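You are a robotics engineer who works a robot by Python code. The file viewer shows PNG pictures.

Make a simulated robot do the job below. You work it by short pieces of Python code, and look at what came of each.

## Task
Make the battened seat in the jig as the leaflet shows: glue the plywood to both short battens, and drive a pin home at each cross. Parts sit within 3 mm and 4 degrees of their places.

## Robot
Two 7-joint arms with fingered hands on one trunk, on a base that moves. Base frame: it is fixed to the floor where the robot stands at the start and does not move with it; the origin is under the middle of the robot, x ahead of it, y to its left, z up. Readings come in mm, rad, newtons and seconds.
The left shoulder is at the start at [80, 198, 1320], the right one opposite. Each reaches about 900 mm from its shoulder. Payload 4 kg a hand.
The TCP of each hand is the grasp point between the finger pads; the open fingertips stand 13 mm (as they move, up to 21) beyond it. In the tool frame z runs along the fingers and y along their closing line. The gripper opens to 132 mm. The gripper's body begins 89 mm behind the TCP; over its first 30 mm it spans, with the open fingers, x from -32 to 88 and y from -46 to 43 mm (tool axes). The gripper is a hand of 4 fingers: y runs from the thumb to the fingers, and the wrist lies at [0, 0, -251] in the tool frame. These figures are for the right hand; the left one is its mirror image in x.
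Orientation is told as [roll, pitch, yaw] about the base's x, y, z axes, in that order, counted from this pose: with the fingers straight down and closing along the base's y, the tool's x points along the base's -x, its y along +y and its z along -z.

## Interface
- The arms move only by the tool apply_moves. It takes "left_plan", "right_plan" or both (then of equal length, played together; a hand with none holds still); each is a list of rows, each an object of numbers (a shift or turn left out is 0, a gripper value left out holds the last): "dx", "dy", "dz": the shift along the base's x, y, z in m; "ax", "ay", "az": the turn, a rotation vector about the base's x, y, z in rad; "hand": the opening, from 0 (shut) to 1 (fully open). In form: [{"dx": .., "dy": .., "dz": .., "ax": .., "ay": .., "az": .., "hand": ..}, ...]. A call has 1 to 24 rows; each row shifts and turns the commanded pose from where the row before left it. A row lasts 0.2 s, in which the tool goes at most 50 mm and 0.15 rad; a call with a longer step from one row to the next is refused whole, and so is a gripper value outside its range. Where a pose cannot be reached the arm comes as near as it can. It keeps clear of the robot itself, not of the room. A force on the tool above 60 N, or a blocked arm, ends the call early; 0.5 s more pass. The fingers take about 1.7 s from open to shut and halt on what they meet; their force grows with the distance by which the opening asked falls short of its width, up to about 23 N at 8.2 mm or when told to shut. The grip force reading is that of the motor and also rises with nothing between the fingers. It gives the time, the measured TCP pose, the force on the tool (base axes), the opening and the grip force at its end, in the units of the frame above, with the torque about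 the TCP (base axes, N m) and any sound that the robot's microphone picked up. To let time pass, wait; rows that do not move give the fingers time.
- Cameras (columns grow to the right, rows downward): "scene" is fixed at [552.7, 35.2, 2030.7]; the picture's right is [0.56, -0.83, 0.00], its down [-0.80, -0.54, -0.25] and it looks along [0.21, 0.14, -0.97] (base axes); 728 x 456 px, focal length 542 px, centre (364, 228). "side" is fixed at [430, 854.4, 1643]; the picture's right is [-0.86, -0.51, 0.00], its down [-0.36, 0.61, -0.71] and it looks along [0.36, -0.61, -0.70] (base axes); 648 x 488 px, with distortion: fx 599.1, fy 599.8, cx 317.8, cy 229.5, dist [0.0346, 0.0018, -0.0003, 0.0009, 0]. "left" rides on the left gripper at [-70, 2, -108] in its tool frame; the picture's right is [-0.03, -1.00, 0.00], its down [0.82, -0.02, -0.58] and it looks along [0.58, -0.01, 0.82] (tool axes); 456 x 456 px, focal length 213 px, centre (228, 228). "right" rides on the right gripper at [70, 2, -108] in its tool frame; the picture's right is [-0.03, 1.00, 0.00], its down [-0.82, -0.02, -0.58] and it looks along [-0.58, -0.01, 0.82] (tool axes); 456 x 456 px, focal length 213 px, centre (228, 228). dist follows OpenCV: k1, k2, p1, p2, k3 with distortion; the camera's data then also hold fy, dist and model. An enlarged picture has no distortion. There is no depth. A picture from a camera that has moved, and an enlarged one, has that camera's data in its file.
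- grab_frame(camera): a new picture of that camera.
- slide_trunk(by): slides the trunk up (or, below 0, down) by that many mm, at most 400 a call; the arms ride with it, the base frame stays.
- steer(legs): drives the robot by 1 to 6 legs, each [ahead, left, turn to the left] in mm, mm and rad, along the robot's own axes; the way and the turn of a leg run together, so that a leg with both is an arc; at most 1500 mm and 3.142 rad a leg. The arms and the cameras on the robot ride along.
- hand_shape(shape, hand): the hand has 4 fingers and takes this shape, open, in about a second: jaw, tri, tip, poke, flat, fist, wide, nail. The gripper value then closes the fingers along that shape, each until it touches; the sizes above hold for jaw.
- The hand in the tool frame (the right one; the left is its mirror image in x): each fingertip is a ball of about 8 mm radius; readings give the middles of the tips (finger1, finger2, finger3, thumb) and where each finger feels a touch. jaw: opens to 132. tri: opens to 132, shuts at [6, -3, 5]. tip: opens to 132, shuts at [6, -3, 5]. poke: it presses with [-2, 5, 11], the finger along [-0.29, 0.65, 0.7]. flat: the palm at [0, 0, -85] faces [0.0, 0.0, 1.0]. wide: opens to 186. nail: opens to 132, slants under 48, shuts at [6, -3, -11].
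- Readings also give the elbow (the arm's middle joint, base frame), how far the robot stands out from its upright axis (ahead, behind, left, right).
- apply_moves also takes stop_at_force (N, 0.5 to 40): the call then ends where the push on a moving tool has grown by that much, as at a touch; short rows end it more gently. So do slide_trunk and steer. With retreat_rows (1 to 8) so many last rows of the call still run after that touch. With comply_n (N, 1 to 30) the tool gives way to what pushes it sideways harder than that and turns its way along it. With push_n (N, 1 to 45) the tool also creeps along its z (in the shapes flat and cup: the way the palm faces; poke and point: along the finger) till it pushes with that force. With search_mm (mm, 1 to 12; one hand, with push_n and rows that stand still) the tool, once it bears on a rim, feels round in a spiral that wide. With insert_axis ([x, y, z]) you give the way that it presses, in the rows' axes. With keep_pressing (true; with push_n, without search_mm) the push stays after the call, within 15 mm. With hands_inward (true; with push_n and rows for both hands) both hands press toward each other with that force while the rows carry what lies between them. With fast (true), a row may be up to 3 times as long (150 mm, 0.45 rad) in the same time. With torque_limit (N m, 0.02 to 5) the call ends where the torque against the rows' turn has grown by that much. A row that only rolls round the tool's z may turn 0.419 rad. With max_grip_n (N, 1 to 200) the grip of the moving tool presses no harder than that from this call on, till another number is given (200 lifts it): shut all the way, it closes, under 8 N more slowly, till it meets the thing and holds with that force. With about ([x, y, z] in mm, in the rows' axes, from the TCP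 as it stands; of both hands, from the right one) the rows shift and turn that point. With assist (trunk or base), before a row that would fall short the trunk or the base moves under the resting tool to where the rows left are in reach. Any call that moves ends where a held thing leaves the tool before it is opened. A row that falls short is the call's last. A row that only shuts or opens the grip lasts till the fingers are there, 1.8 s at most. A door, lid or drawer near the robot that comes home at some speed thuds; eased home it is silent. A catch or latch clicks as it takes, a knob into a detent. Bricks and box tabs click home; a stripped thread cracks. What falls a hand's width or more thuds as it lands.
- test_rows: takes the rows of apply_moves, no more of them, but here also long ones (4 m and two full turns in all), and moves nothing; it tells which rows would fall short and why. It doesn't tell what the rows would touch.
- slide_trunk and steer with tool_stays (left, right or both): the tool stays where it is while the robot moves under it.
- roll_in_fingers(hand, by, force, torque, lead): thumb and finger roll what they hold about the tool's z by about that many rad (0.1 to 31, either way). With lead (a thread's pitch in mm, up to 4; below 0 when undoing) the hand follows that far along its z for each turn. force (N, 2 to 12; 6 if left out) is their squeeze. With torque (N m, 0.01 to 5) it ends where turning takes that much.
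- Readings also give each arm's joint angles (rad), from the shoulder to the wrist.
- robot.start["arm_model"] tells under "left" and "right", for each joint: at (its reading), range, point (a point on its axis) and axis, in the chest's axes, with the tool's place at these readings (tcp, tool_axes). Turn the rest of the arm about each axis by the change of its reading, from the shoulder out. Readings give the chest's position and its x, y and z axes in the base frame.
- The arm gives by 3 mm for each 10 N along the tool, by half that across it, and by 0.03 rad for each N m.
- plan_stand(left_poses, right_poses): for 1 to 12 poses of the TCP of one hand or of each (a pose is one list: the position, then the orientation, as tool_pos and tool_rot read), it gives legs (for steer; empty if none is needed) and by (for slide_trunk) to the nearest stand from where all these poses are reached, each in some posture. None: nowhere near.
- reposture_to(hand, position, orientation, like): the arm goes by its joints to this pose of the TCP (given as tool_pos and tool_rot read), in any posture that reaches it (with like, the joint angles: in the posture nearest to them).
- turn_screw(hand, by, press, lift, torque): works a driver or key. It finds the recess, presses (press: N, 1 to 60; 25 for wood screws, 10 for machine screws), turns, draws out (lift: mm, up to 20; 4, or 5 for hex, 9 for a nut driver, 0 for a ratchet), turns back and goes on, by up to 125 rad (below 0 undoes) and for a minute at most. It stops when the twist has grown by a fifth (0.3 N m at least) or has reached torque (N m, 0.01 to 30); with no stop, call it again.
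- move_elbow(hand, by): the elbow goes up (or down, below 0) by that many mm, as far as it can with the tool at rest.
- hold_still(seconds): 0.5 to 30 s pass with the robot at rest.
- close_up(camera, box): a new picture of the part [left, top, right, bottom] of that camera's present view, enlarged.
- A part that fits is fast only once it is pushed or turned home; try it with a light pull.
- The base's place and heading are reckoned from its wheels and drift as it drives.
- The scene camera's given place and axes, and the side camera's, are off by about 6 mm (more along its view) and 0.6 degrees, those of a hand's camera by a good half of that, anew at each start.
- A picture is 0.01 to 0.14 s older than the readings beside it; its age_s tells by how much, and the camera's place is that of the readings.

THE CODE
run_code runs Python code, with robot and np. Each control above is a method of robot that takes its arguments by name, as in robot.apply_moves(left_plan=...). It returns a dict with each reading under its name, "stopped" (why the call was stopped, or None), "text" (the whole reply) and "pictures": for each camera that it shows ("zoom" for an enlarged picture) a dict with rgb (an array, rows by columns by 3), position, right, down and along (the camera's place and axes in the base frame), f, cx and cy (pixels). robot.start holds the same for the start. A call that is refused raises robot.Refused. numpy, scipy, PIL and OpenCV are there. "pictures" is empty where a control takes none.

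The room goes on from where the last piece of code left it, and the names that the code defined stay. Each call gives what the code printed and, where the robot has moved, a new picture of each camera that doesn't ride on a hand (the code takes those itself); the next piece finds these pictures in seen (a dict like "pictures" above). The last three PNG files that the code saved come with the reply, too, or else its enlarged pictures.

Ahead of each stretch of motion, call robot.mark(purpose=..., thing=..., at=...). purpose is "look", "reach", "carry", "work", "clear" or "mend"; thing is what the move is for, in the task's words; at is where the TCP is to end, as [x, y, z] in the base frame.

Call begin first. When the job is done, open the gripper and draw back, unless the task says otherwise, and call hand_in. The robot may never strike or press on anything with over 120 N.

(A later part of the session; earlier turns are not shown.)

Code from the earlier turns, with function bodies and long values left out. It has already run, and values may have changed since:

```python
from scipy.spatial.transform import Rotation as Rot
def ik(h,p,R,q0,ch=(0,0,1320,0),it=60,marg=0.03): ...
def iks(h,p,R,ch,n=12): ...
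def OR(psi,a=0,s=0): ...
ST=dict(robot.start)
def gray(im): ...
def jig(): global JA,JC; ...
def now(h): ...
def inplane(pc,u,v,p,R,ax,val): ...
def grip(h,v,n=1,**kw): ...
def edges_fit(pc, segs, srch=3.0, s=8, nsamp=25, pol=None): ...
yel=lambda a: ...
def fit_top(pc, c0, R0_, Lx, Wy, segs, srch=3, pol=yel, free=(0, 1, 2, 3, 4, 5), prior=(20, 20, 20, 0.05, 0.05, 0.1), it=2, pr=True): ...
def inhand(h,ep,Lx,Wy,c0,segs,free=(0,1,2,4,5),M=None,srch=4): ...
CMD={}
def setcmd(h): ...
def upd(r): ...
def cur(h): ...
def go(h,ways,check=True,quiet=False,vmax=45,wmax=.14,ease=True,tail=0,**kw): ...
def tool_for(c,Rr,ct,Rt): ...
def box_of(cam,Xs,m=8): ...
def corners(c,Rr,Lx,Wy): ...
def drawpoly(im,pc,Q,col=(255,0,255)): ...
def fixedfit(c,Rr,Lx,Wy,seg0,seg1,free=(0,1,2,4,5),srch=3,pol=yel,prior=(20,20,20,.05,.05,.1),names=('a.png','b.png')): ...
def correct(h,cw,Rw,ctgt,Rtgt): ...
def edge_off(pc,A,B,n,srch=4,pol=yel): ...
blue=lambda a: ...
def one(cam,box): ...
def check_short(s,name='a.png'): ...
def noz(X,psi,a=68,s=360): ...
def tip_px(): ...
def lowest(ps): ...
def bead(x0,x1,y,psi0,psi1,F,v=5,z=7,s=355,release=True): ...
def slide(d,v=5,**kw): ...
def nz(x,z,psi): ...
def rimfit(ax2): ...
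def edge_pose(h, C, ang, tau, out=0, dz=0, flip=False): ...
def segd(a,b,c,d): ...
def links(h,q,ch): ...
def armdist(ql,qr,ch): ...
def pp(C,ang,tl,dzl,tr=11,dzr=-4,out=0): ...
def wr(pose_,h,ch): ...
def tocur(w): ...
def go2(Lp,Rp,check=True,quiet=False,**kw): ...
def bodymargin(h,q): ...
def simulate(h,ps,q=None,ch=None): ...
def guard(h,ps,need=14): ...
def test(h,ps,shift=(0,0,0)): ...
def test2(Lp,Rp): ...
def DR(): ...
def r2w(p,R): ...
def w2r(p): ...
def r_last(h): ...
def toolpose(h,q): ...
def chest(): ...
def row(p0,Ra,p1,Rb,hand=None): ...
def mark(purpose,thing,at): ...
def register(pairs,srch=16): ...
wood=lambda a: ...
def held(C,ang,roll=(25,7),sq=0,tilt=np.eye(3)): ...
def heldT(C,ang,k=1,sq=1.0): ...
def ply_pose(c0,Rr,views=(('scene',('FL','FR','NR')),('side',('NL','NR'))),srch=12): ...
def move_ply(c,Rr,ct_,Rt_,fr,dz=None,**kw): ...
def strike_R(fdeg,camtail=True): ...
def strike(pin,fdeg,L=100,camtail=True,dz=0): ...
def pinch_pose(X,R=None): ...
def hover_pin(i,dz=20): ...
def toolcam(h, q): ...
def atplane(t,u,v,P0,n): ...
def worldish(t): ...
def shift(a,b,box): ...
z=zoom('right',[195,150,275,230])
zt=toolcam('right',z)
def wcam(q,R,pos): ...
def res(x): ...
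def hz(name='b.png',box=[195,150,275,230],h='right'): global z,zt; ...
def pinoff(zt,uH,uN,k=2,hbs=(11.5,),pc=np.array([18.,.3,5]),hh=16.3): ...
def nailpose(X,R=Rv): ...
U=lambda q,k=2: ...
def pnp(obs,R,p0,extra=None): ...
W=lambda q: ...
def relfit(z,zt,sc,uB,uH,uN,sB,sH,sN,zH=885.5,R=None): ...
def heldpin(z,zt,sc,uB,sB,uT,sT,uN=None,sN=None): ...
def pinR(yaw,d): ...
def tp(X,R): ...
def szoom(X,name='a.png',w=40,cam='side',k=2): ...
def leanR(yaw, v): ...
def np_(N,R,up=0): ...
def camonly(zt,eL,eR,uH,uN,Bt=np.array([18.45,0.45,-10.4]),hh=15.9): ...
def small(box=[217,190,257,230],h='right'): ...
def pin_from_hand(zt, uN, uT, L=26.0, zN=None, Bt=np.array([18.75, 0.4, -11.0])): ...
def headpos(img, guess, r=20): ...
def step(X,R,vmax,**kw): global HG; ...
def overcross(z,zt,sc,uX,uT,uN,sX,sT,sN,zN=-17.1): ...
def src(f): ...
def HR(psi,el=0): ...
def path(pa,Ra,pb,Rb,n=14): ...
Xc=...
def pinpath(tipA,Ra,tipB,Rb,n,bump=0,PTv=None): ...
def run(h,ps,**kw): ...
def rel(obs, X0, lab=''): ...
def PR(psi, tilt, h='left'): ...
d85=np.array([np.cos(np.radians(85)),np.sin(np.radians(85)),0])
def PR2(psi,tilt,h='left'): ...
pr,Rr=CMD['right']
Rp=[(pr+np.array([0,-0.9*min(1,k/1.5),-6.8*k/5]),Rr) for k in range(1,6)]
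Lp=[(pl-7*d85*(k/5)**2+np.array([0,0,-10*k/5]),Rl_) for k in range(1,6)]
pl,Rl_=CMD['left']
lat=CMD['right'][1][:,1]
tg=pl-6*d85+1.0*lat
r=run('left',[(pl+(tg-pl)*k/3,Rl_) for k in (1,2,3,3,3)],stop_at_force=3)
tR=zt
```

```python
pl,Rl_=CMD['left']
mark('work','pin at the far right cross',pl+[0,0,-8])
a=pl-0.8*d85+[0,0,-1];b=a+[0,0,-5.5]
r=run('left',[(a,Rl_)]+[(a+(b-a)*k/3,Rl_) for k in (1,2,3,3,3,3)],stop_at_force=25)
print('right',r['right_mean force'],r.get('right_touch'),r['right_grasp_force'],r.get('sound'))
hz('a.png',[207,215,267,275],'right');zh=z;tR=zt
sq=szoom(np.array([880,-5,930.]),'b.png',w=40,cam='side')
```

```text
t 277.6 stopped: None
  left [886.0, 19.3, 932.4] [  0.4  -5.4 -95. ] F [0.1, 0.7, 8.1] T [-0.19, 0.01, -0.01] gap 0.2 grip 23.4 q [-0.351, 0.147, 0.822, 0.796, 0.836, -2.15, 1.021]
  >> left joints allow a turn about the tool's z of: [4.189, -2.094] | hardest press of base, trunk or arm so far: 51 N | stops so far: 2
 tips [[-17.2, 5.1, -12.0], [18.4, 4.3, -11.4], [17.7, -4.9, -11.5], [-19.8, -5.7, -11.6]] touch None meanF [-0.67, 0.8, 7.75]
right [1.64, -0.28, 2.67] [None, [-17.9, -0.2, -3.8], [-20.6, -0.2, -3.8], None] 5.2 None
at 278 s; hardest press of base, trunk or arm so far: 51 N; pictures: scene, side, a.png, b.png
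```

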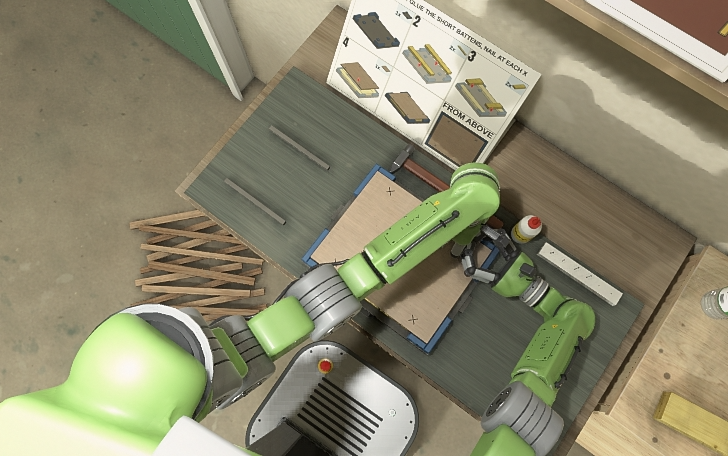

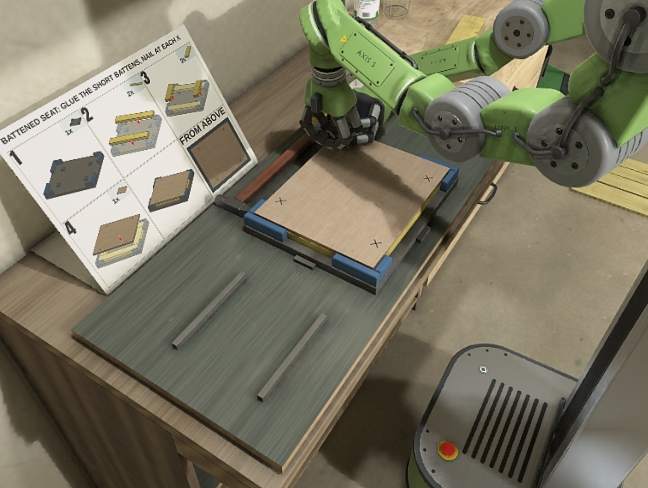

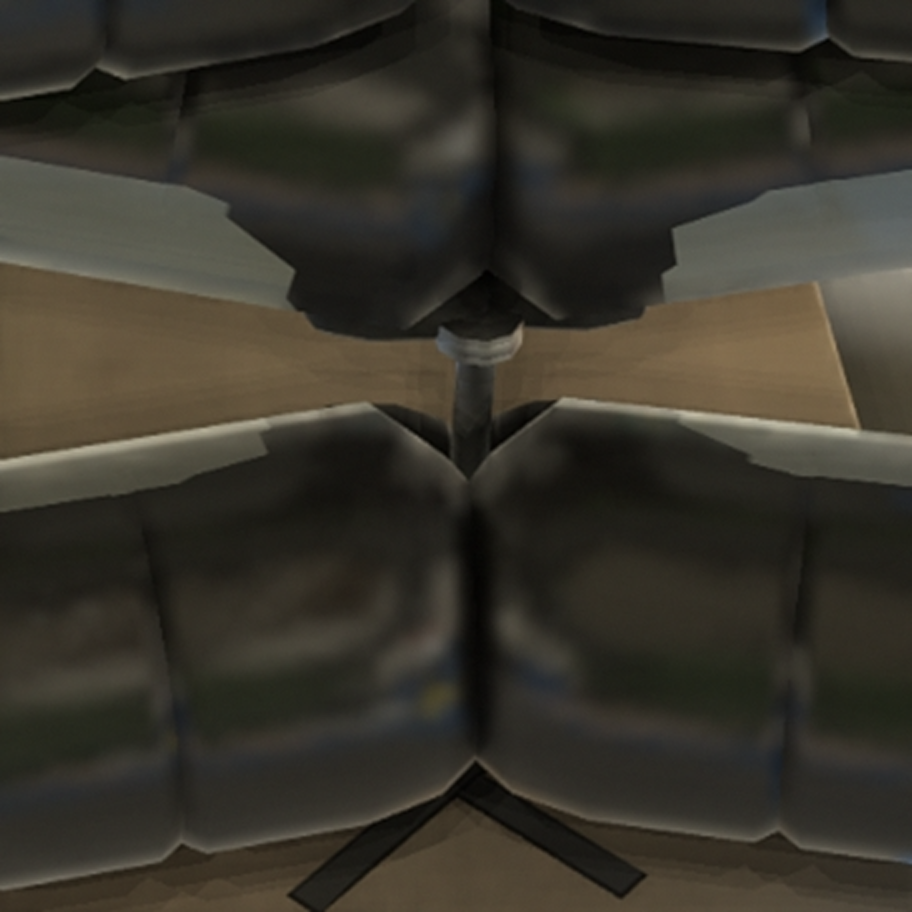

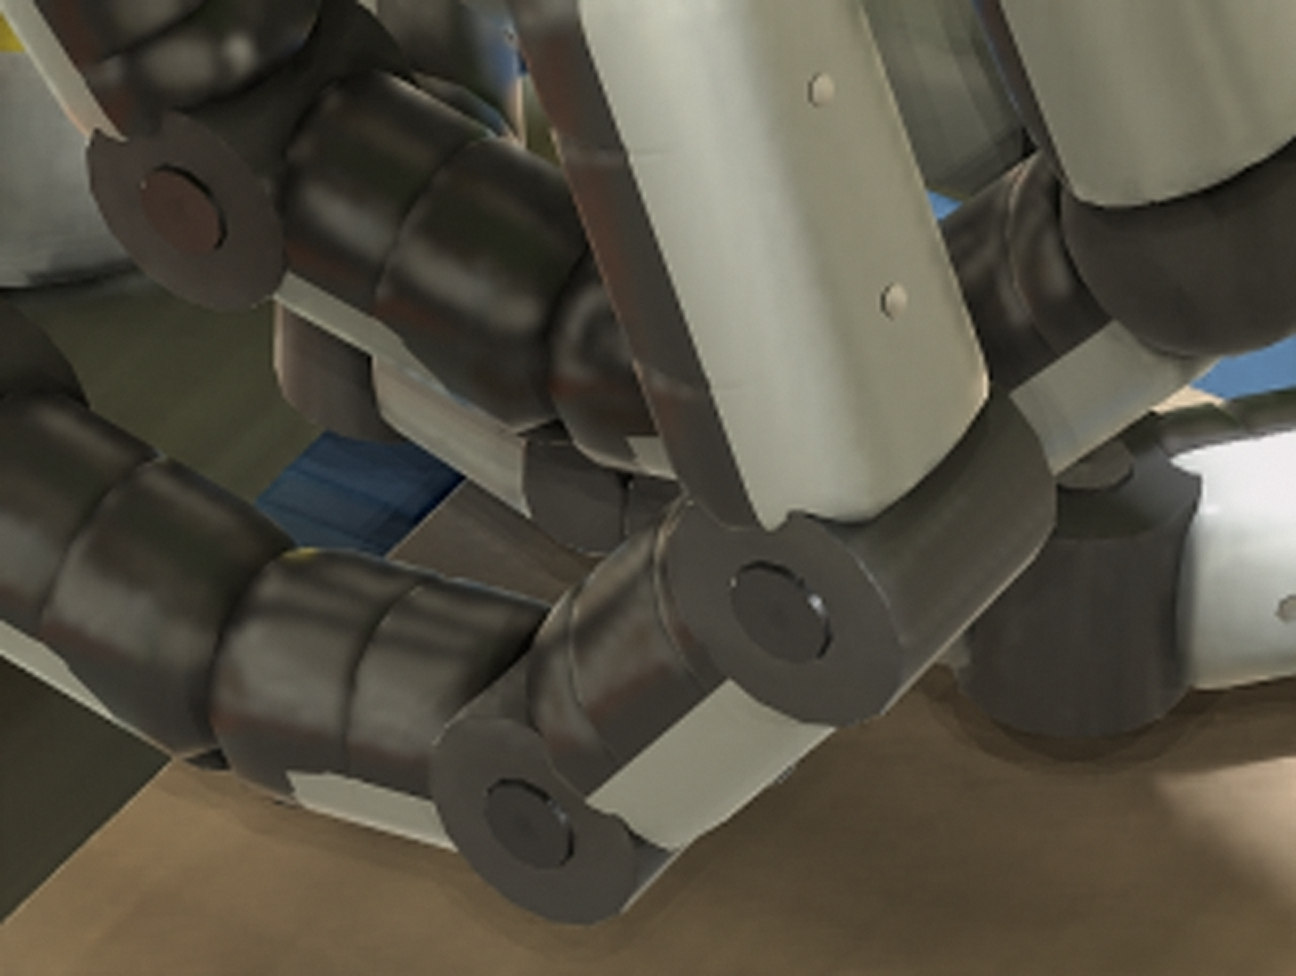

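```python
pl,Rl_=CMD['left']
b=pl+np.array([-1.4,-0.3,-5])
r=run('left',[(pl+(b-pl)*k/3,Rl_) for k in (1,2,3,3,3,3)],stop_at_force=25)
print('right',r['right_mean force'],r.get('right_touch'),r['right_grasp_force'],r.get('sound'));print([k for k in r if 'sound' in k or 'heard' in k])
hz('a.png',[207,215,267,275],'right');zh=z;tR=zt
```

```text
t 279.1 stopped: None
  left [886.6, 16.9, 932.1] [  0.6  -5.6 -95.1] F [-1.9, 1.8, 15.7] T [-0.37, 0.04, -0.02] gap 0.2 grip 23.5 q [-0.349, 0.145, 0.819, 0.798, 0.834, -2.14, 1.012]
  >> left joints allow a turn about the tool's z of: [4.014, -2.094] | hardest press of base, trunk or arm so far: 51 N | stops so far: 2
 tips [[-17.2, 5.1, -12.0], [18.4, 4.3, -11.4], [17.7, -4.9, -11.5], [-19.2, -6.3, -12.9]] touch None meanF [-1.22, 1.92, 15.37]
right [3.0, -0.76, 1.63] [None, [-17.8, 1.4, -4.7], [-21.6, -0.3, -3.8], None] 5.1 None
[]
at 279 s; hardest press of base, trunk or arm so far: 51 N; pictures: scene, side, a.png
```

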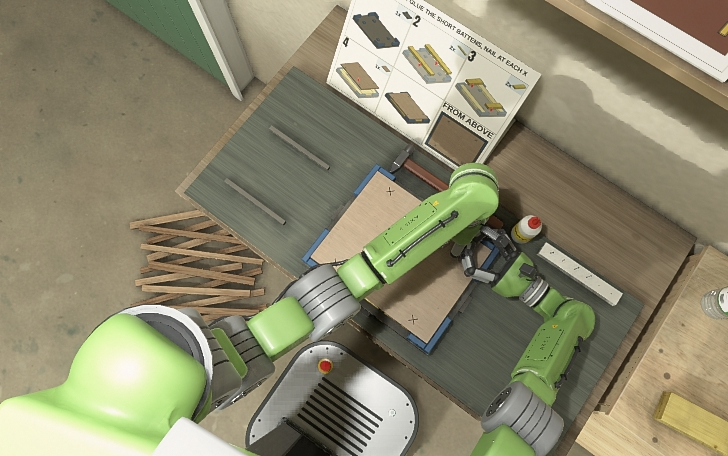

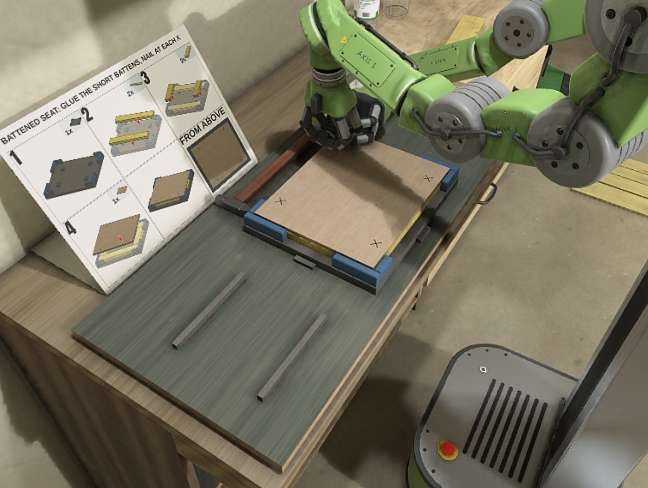

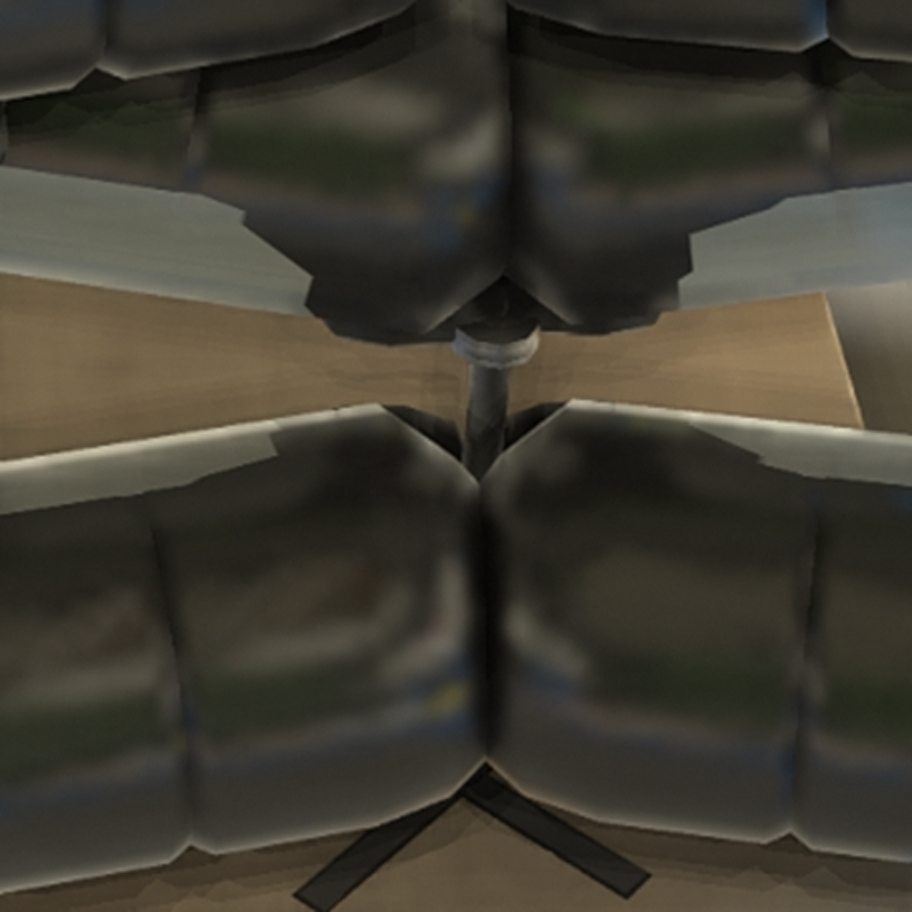

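```python
pl,Rl_=CMD['left']
a=pl+np.array([-2.5,0.8,-0.5]);b=pl+np.array([-4.5,1.4,-5])
r=run('left',[(a,Rl_)]+[(a+(b-a)*k/3,Rl_) for k in (1,2,3,3,3,3)],stop_at_force=25)
print('right',r['right_mean force'],r.get('right_touch'),r['right_grasp_force']);print([l for l in r['text'].split('\n') if not l.startswith(('left','right','chest','trunk','robot','stands'))])
hz('a.png',[207,215,267,275],'right');zh=z;tR=zt
```

```text
t 280.7 stopped: None
  left [883.2, 18.1, 931.0] [  0.9  -6.  -95. ] F [0.5, 1.2, 20.6] T [-0.4, 0.07, 0.01] gap 0.2 grip 23.7 q [-0.347, 0.127, 0.824, 0.812, 0.834, -2.133, 1.009]
  >> left joints allow a turn about the tool's z of: [4.014, -2.094] | hardest press of base, trunk or arm so far: 51 N | stops so far: 2
 tips [[-17.9, 5.3, -13.0], [18.4, 4.3, -11.4], [17.7, -4.9, -11.5], [-19.7, -4.5, -12.5]] touch None meanF [0.11, 1.23, 21.06]
right [0.44, -0.27, 2.44] [None, [-18.2, 0.6, -5.1], [-19.2, -0.2, -4.7], None] 4.6
['t: 280.7', 'hardest press of base, trunk or arm so far: 51 N', 'stops so far: 2']
at 281 s; hardest press of base, trunk or arm so far: 51 N; pictures: scene, side, a.png
```

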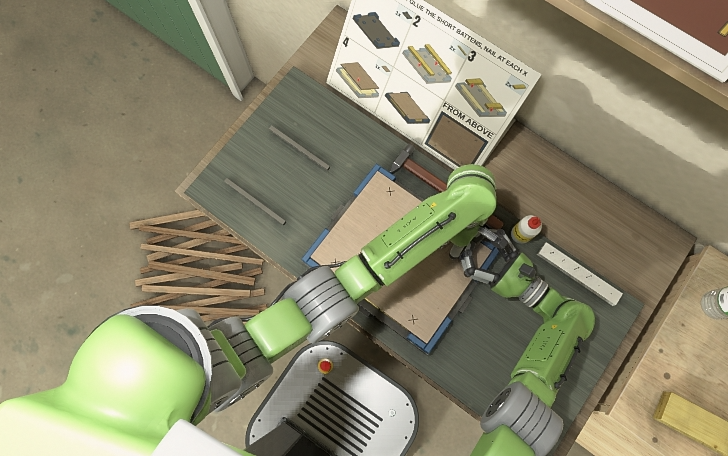

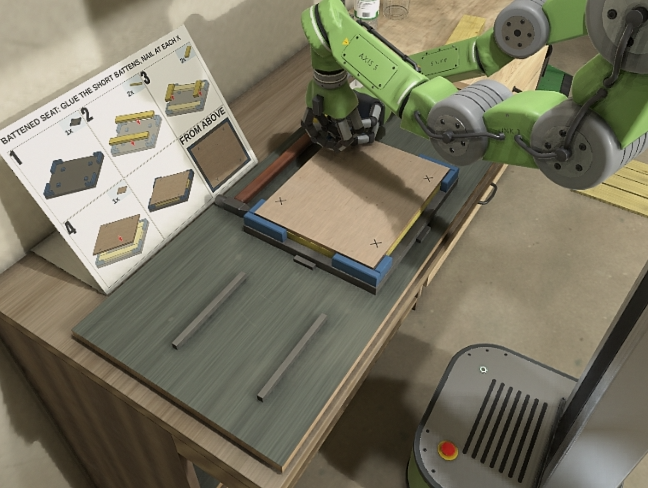

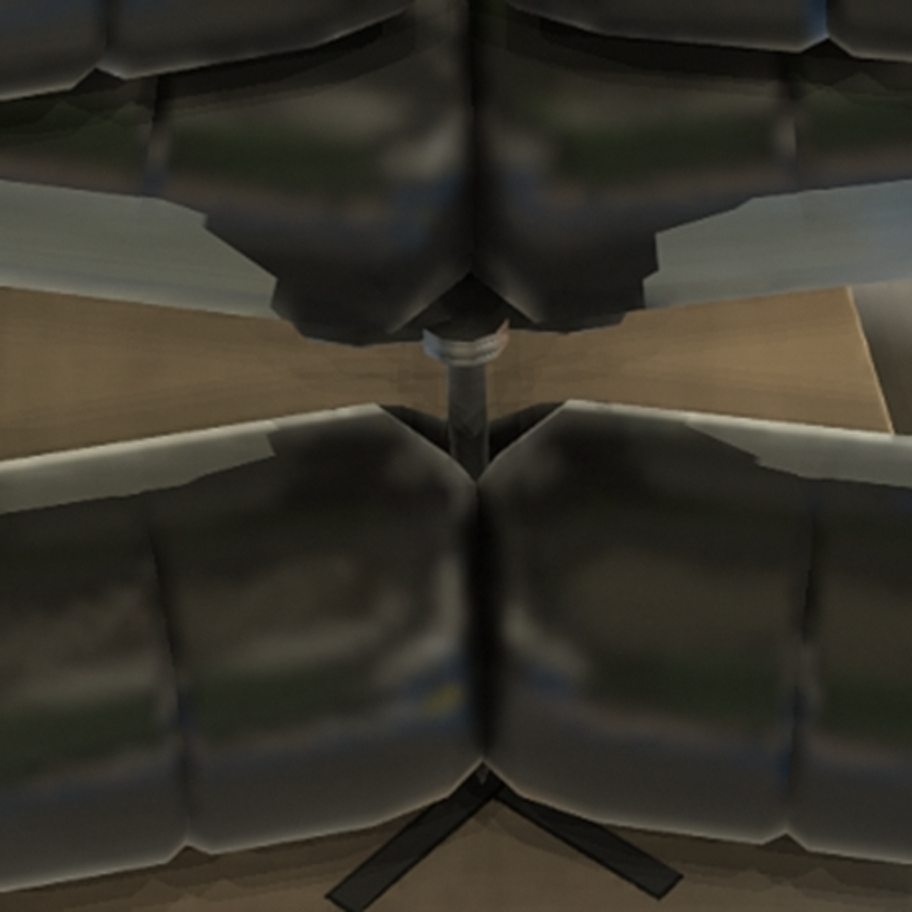

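```python
pl,Rl_=CMD['left']
a=pl+np.array([0.3,0.2,-2]);b=pl+np.array([-1.6,0.8,-10.5])
r=run('left',[(a,Rl_)]+[(a+(b-a)*k/4,Rl_) for k in (1,2,3,4,4,4,4)],stop_at_force=25)
print('right',r['right_mean force'],r.get('right_touch'),r['right_grasp_force']);print([l for l in r['text'].split('\n') if not l.startswith(('left','right','chest','trunk','robot','stands'))])
hz('a.png',[207,215,267,275],'right');zh=z;tR=zt
sq=szoom(np.array([880,-5,930.]),'b.png',w=40,cam='side')
```

```text
t 282.5 stopped: None
  left [878.2, 21.3, 912.0] [  0.3  -5.  -94.9] F [0.4, 2.5, 6.6] T [0.01, 0.0, -0.03] gap 0.2 grip 22.5 q [-0.354, 0.122, 0.791, 0.812, 0.796, -2.094, 0.988]
  >> left joints allow a turn about the tool's z of: [4.014, -2.094] | hardest press of base, trunk or arm so far: 51 N | stops so far: 2
 tips [[-17.8, 2.2, -12.4], [18.4, 4.5, -12.2], [18.2, -4.9, -11.6], [-17.2, -5.9, -11.3]] touch None meanF [-0.45, 3.05, 7.34]
right [-0.07, -2.35, 1.28] [None, [-18.8, 1.1, -5.0], [-19.2, 0.2, -4.6], None] 5.4
['t: 282.5', 'hardest press of base, trunk or arm so far: 51 N', 'stops so far: 2']
at 283 s; hardest press of base, trunk or arm so far: 51 N; pictures: scene, side, a.png, b.png
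```

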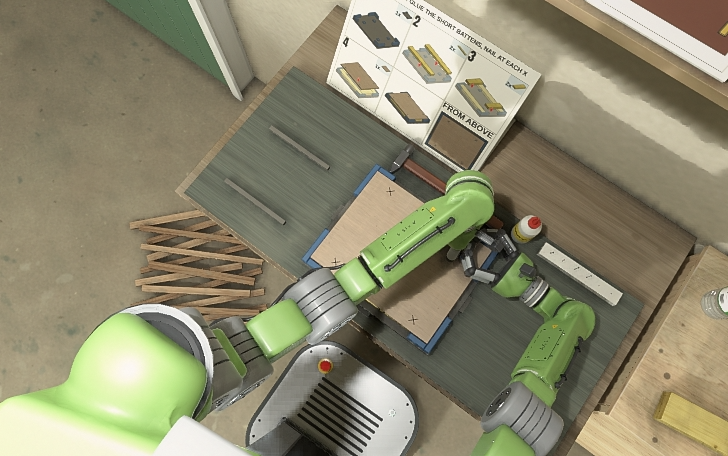

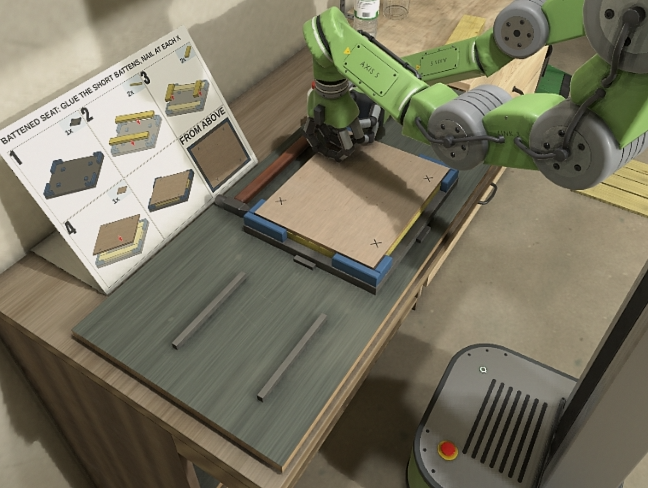

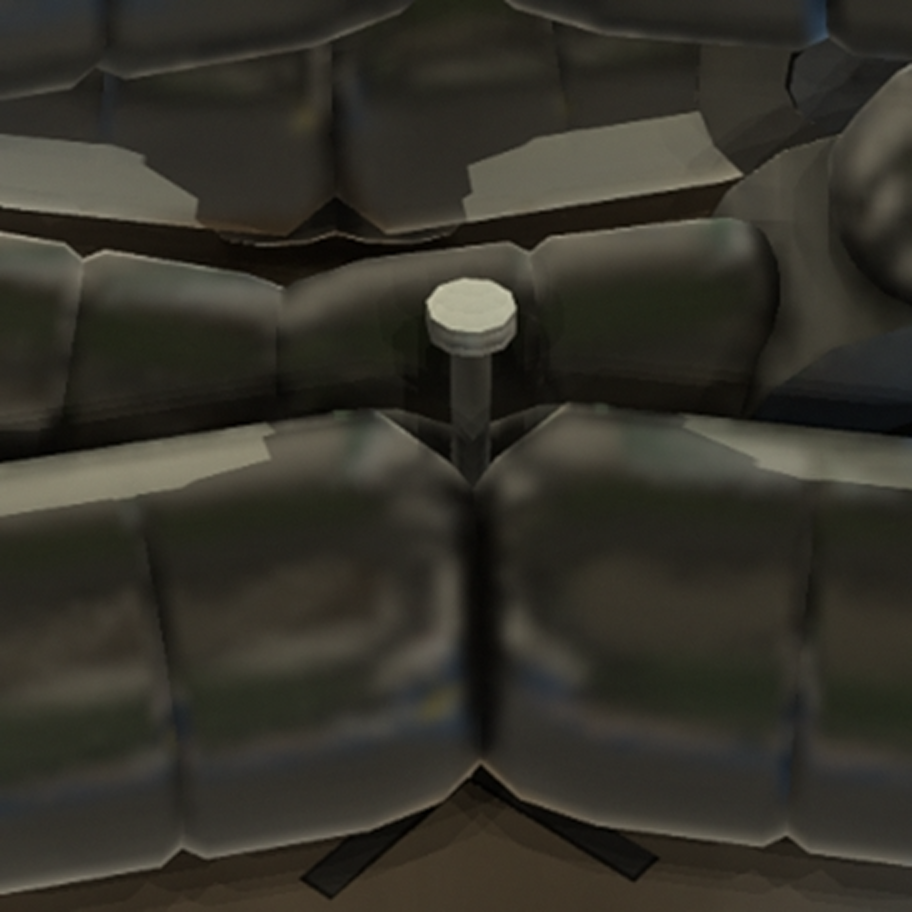

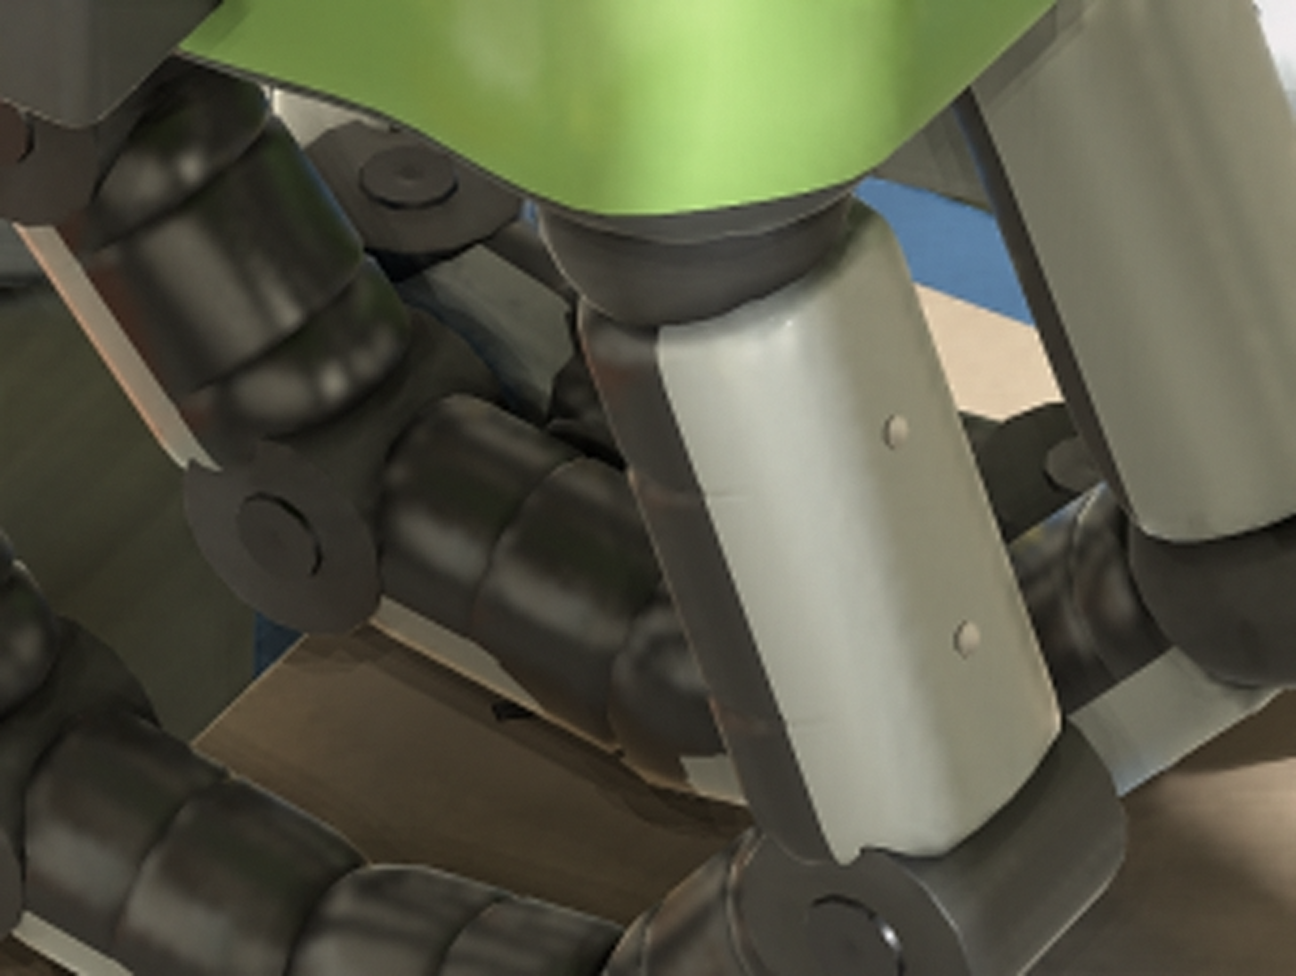

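```python
pl,Rl_=CMD['left'];print(pl)
mark('mend','left hand off the plywood',pl+20*d85+[0,0,40])
r=run('left',[(pl+3*d85+[0,0,4],Rl_),(pl+9*d85+[0,0,10],Rl_),(pl+18*d85+[0,0,22],Rl_),(pl+28*d85+[0,0,40],Rl_),(pl+38*d85+[0,0,60],Rl_),(pl+38*d85+[0,0,60],Rl_),(pl+38*d85+[0,0,60],Rl_)])
print('right',r['right_mean force'],r.get('right_touch'),r['right_grasp_force'])
hz('a.png',[207,215,267,275],'right');zh=z;tR=zt
sq=szoom(np.array([880,-5,930.]),'b.png',w=40,cam='side')
```

```text
[875.43861713  17.32882383 907.53809381]
t 284.0 stopped: None
  left [880.5, 59.3, 968.6] [  0.2  -5.  -95. ] F [0.5, -0.8, 0.1] T [-0.01, -0.01, 0.0] gap 0.2 grip 23.1 q [-0.278, 0.042, 0.993, 0.817, 0.937, -2.313, 1.058]
  >> left joints allow a turn about the tool's z of: [4.363, -2.094] | hardest press of base, trunk or arm so far: 51 N | stops so far: 2
 tips [[-17.8, 2.2, -12.4], [18.3, 4.9, -11.3], [17.2, -5.0, -10.9], [-17.2, -5.9, -11.3]] touch None meanF [-0.5, -0.02, 0.89]
right [0.47, -0.26, 2.35] [None, [-18.3, 0.5, -5.1], [-17.9, 0.3, -4.3], None] 4.6
at 284 s; hardest press of base, trunk or arm so far: 51 N; pictures: scene, side, a.png, b.png
```

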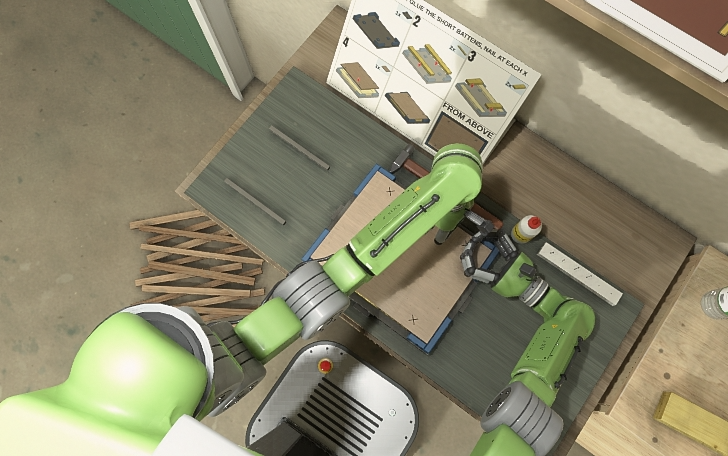

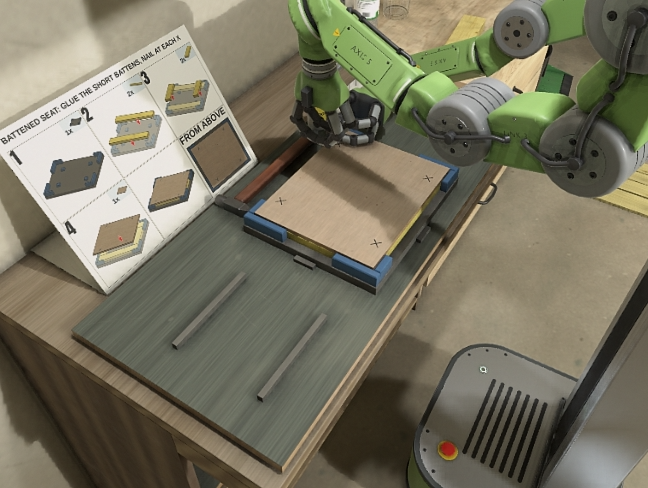

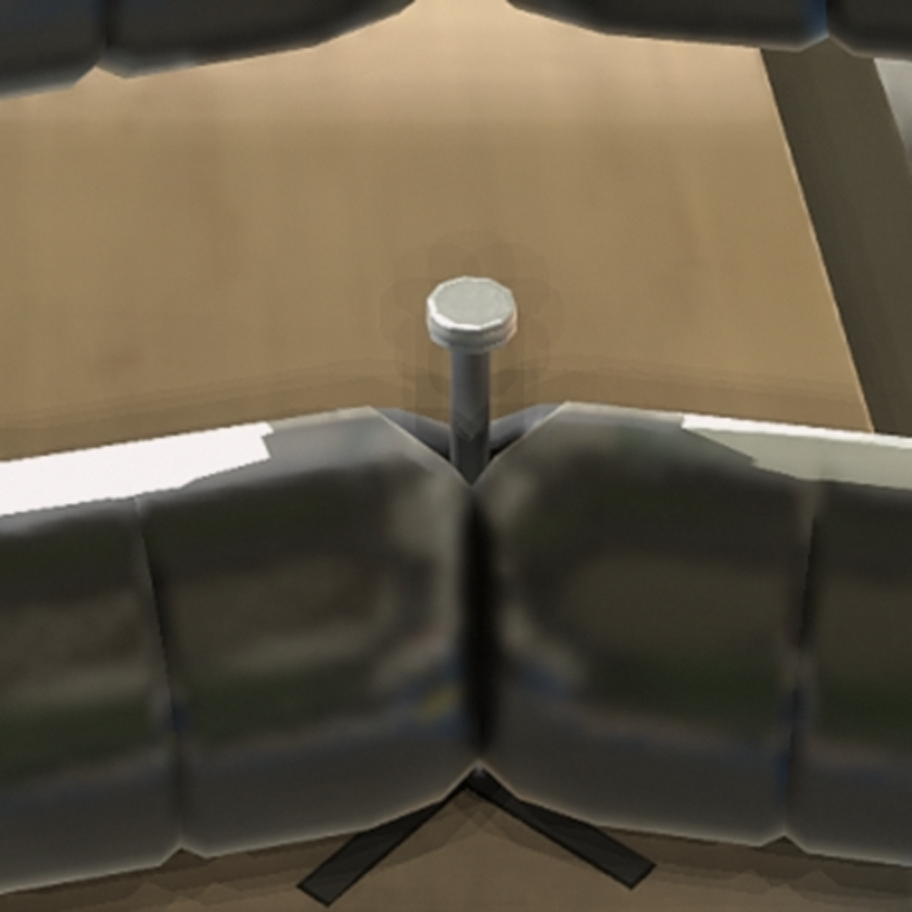

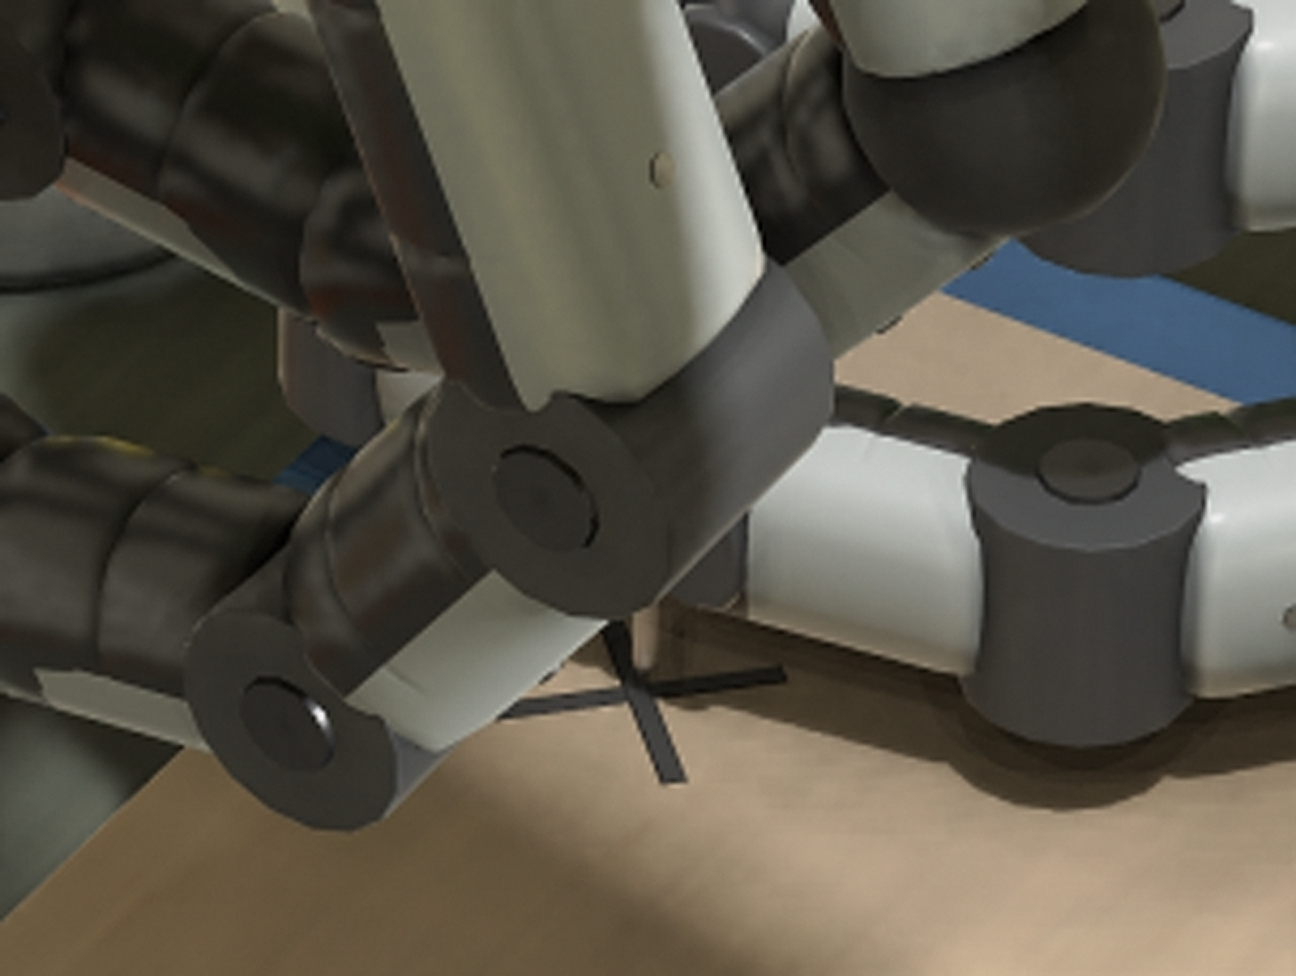

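```python
pr,Rr=CMD['right'];pRset=pr.copy()
mark('work','pin at the far right cross',pr+[0,0,5])
r=run('right',[(pr+[0,0,2],Rr),(pr+[0,0,4],Rr),(pr+[0,0,5],Rr)]+[(pr+[0,0,5],Rr)]*3)
hz('a.png',[207,215,267,275],'right');zh=z;tR=zt
sq=szoom(np.array([880,-5,930.]),'b.png',w=40,cam='side')
```

```text
t 285.3 stopped: None
  right [882.0, 1.9, 952.5] [ 61.7  89.8 -33.5] F [-0.7, 0.2, 0.3] T [-0.02, -0.01, 0.0] gap 0.0 grip 5.4 q [0.148, 0.269, 0.536, 0.232, 2.19, -1.972, 0.106]
  >> right joints allow a turn about the tool's z of: [2.967, -3.142] | hardest press of base, trunk or arm so far: 51 N | stops so far: 2
 tips [[18.0, 5.2, -10.3], [-18.3, 6.2, -10.5], [-17.9, -5.9, -11.8], [18.1, -5.8, -10.7]] touch [None, [-17.7, -0.5, -4.2], [-18.9, -0.2, -4.4], None] meanF [-0.13, -0.17, 0.06]
at 285 s; hardest press of base, trunk or arm so far: 51 N; pictures: scene, side, a.png, b.png
```

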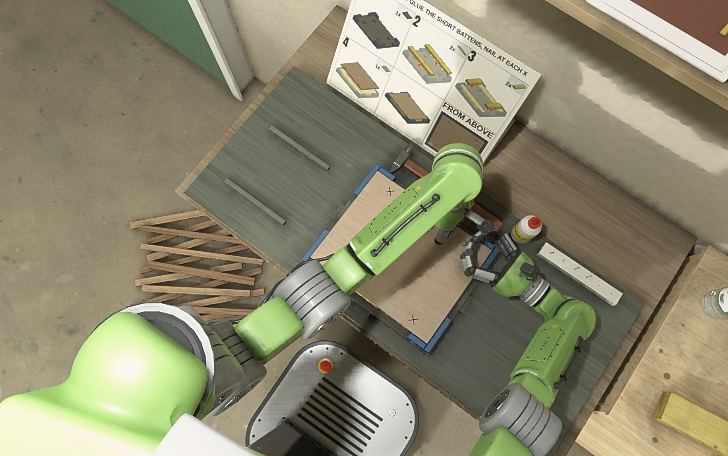

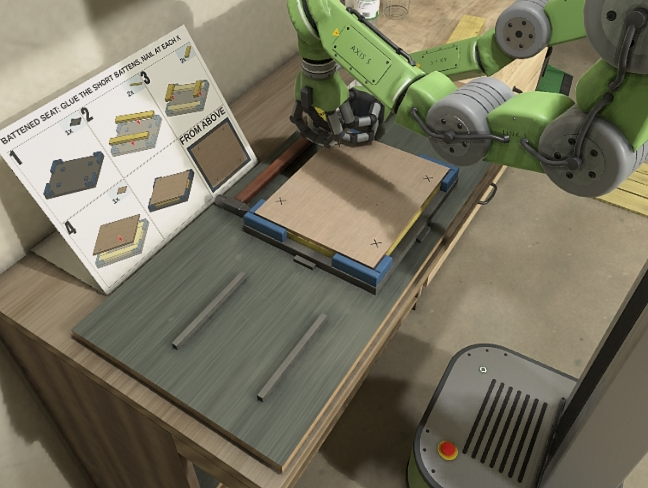

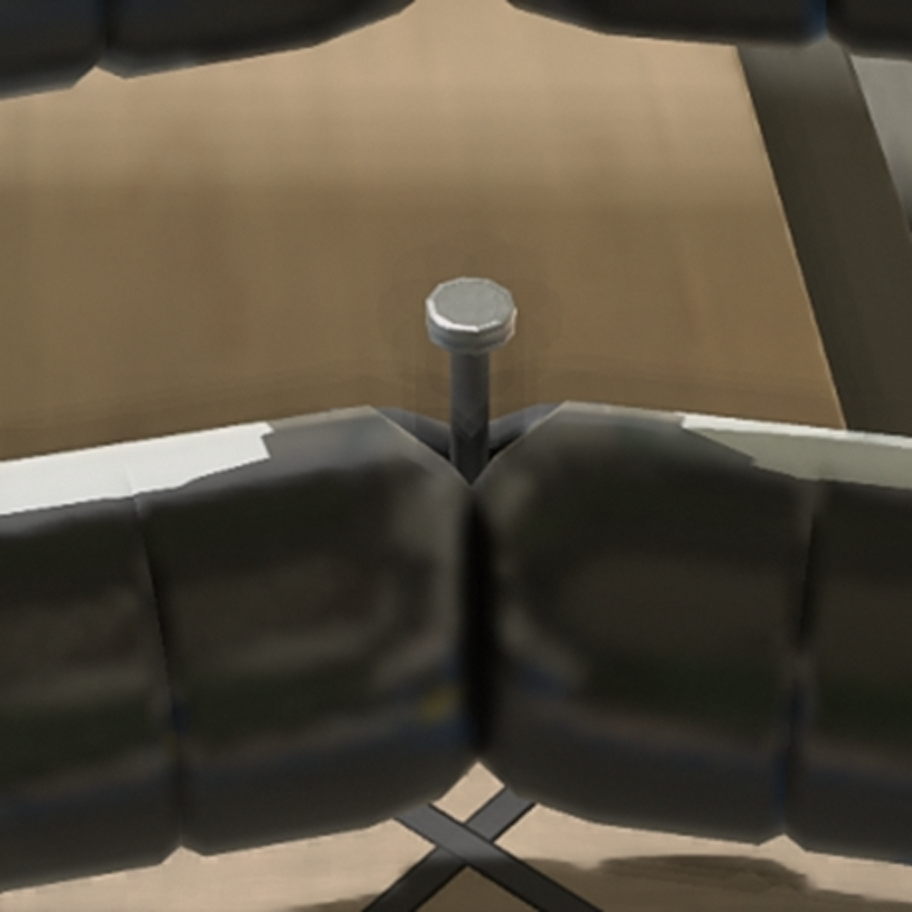

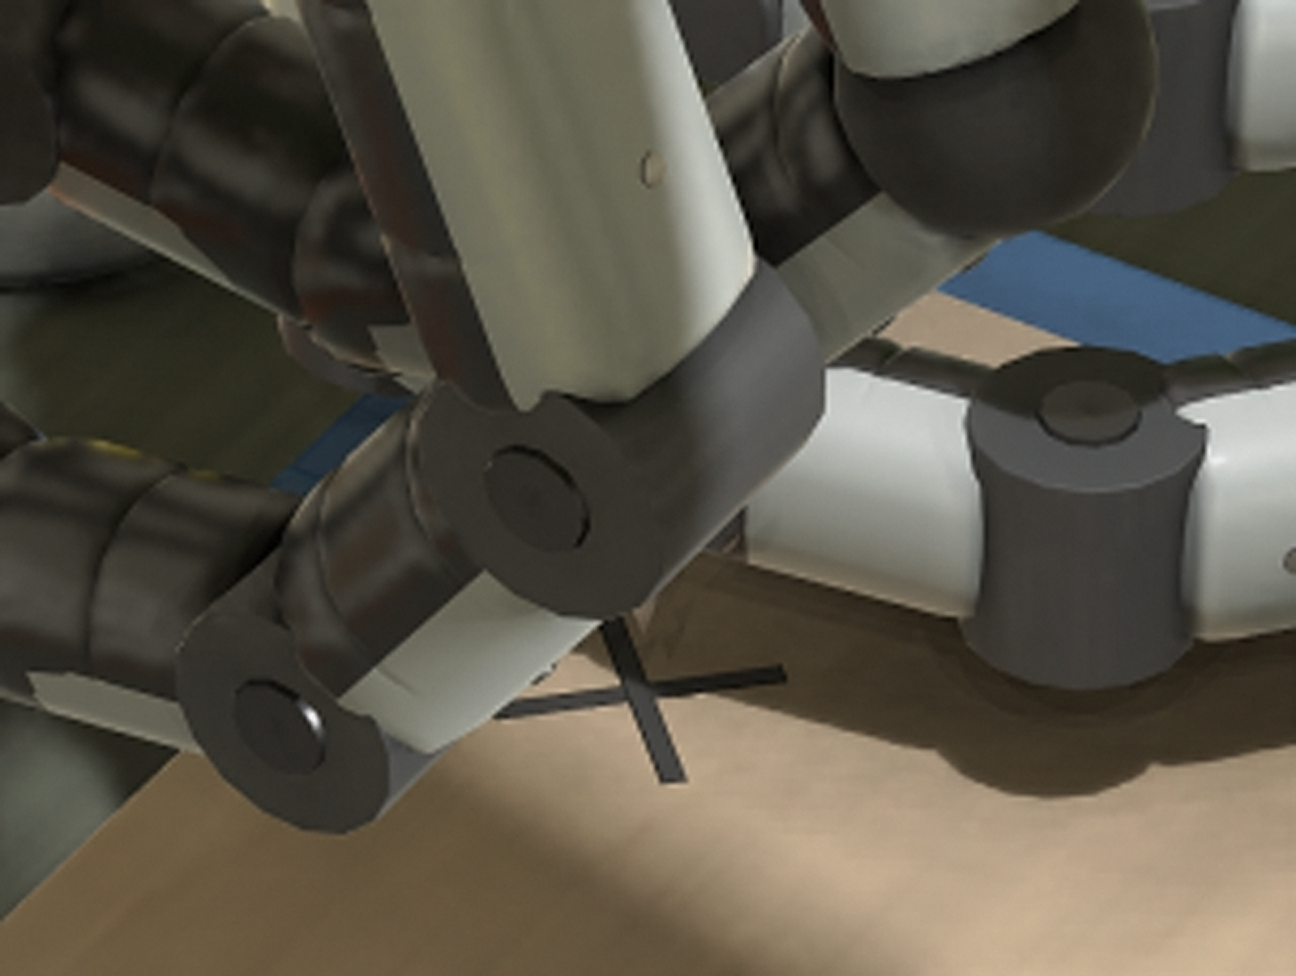

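```python
LH=110.
def HMR(f,tau=0,rho=0):
    """left/right tool orientation with the hammer face down. f: heading grip->head; tau>0 tail down; rho>0 hand body up. camera on tail side (left hand)"""
    fv=np.array([np.cos(np.radians(f)),np.sin(np.radians(f)),0]);zv=np.array([-fv[1],fv[0],0]);up=np.array([0,0,1.])
    R=np.array([fv,np.cross(zv,fv),zv]).T
    w=np.radians(tau)*np.cross(fv,up)+np.radians(rho)*np.cross(up,zv)
    return Rot.from_rotvec(w).as_matrix()@R
Rg=OR(-92);print(Rg.round(2))
FACE=np.array([LH,0,5.5])+Rg.T@np.array([42*np.cos(np.radians(2)),-42*np.sin(np.radians(2)),0]);print('face in tool',FACE)
R=HMR(-95,7,8);print(R.round(2))
pT=Xc['FR']+[0,0,26.2]+7.75*d85-R@FACE;print(pT)
pg=np.array([970.6,113,885.5])
ch0=chest();print(ch0)
pr,Rr=CMD['right']
qr0=np.array(ST['right_joint angles'])
for dx in (0,-50,-100):
  for dz in (0,-100,-200,-300):
    ch=(ch0[0]+dx,ch0[1],ch0[2]+dz,ch0[3])
    sols=iks('left',pT,R,ch,n=16)
    u={}
    for q in sols: u.setdefault(tuple(np.sign([q[5],q[0]>-1.2]).astype(int)),[]).append(q)
    qr,e1,e2=ik('right',pr,HR(85,-3),qr0,ch)
    print(dx,dz,'R err %.1f'%e1,'grasp',len(iks('left',pg,Rg,ch,n=6)),[ (np.round(max(v,key=lambda q:bodymargin('left',q)),2).tolist(),round(max(bodymargin('left',q) for q in v))) for v in u.values()])
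```

```text
[[ 0.03  1.    0.  ]
 [ 1.   -0.03  0.  ]
 [ 0.    0.   -1.  ]]
face in tool [110.   42.    5.5]
[[-0.08 -0.15  0.99]
 [-0.99 -0.11 -0.09]
 [ 0.12 -0.98 -0.14]]
[890.29072329 117.26356775 968.38150086]
(np.float64(346.0176696568194), np.float64(7.148563318110133), np.float64(1392.6000000000001), np.float64(0.6057874209350944))
0 0 R err 0.0 grasp 2 [([-0.29, -0.19, -0.26, 1.95, 1.88, 0.23, 1.29], 80), ([-0.29, -0.22, -0.2, 1.91, -1.15, -0.23, -1.73], 75)]
0 -100 R err 0.0 grasp 2 [([-0.29, -0.12, -0.42, 2.35, 2.57, 0.49, 0.44], 92), ([-0.29, -1.12, 1.4, 1.19, -1.28, -0.22, -1.6], 15)]
0 -200 R err 0.0 grasp 2 [([-0.29, -0.31, 0.15, 2.32, 2.65, 0.88, 0.11], 61), ([-0.29, -0.25, 0.05, 2.38, -0.03, -0.89, -2.56], 70)]
0 -300 R err 0.0 grasp 3 [([-0.29, -0.14, 0.27, 2.43, 0.19, -1.36, -2.53], 88), ([-0.29, -0.07, 0.16, 2.5, 2.55, 1.38, -0.17], 99)]
-50 0 R err 21.9 grasp 0 [([-0.24, 0.04, -0.42, 1.9, -0.96, -0.18, -1.95], 118), ([-0.24, -0.05, -0.25, 1.82, 2.12, 0.19, 1.06], 103)]
-50 -100 R err 0.0 grasp 1 [([-0.24, -0.15, -0.06, 2.05, 2.7, 0.5, 0.31], 87), ([-0.24, 0.03, -0.42, 2.23, -0.2, -0.5, -2.58], 117)]
-50 -200 R err 0.0 grasp 1 [([-0.24, 0.13, -0.42, 2.48, 0.05, -0.9, -2.62], 134), ([-0.24, -1.07, 1.62, 1.18, 2.63, 0.38, 0.44], 6)]
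-50 -300 R err 0.0 grasp 4 [([-0.24, 0.16, -0.04, 2.45, 0.24, -1.35, -2.56], 139), ([-0.24, 0.22, -0.14, 2.5, 2.61, 1.36, -0.18], 147)]
-100 0 R err 60.8 grasp 0 [([-0.21, 0.18, -0.42, 1.76, -0.83, -0.15, -2.1], 143), ([-0.21, 0.13, -0.33, 1.71, 2.26, 0.15, 0.94], 135)]
-100 -100 R err 0.0 grasp 0 [([-0.21, 0.18, -0.42, 2.09, 2.78, 0.49, 0.23], 142), ([-0.21, -0.22, 0.35, 1.67, -0.15, -0.45, -2.64], 78)]
-100 -200 R err 0.0 grasp 0 [([-0.21, -0.0, 0.11, 2.05, 0.08, -0.86, -2.67], 113), ([-0.21, 0.16, -0.21, 2.22, 2.77, 0.88, 0.01], 140)]
-100 -300 R err 0.0 grasp 0 [([-0.2, 0.24, 0.02, 2.25, 2.68, 1.28, -0.17], 153), ([-0.21, 0.12, 0.24, 2.13, 0.23, -1.25, -2.6], 134)]
at 285 s; hardest press of base, trunk or arm so far: 51 N; pictures: none, as the robot has not moved
```

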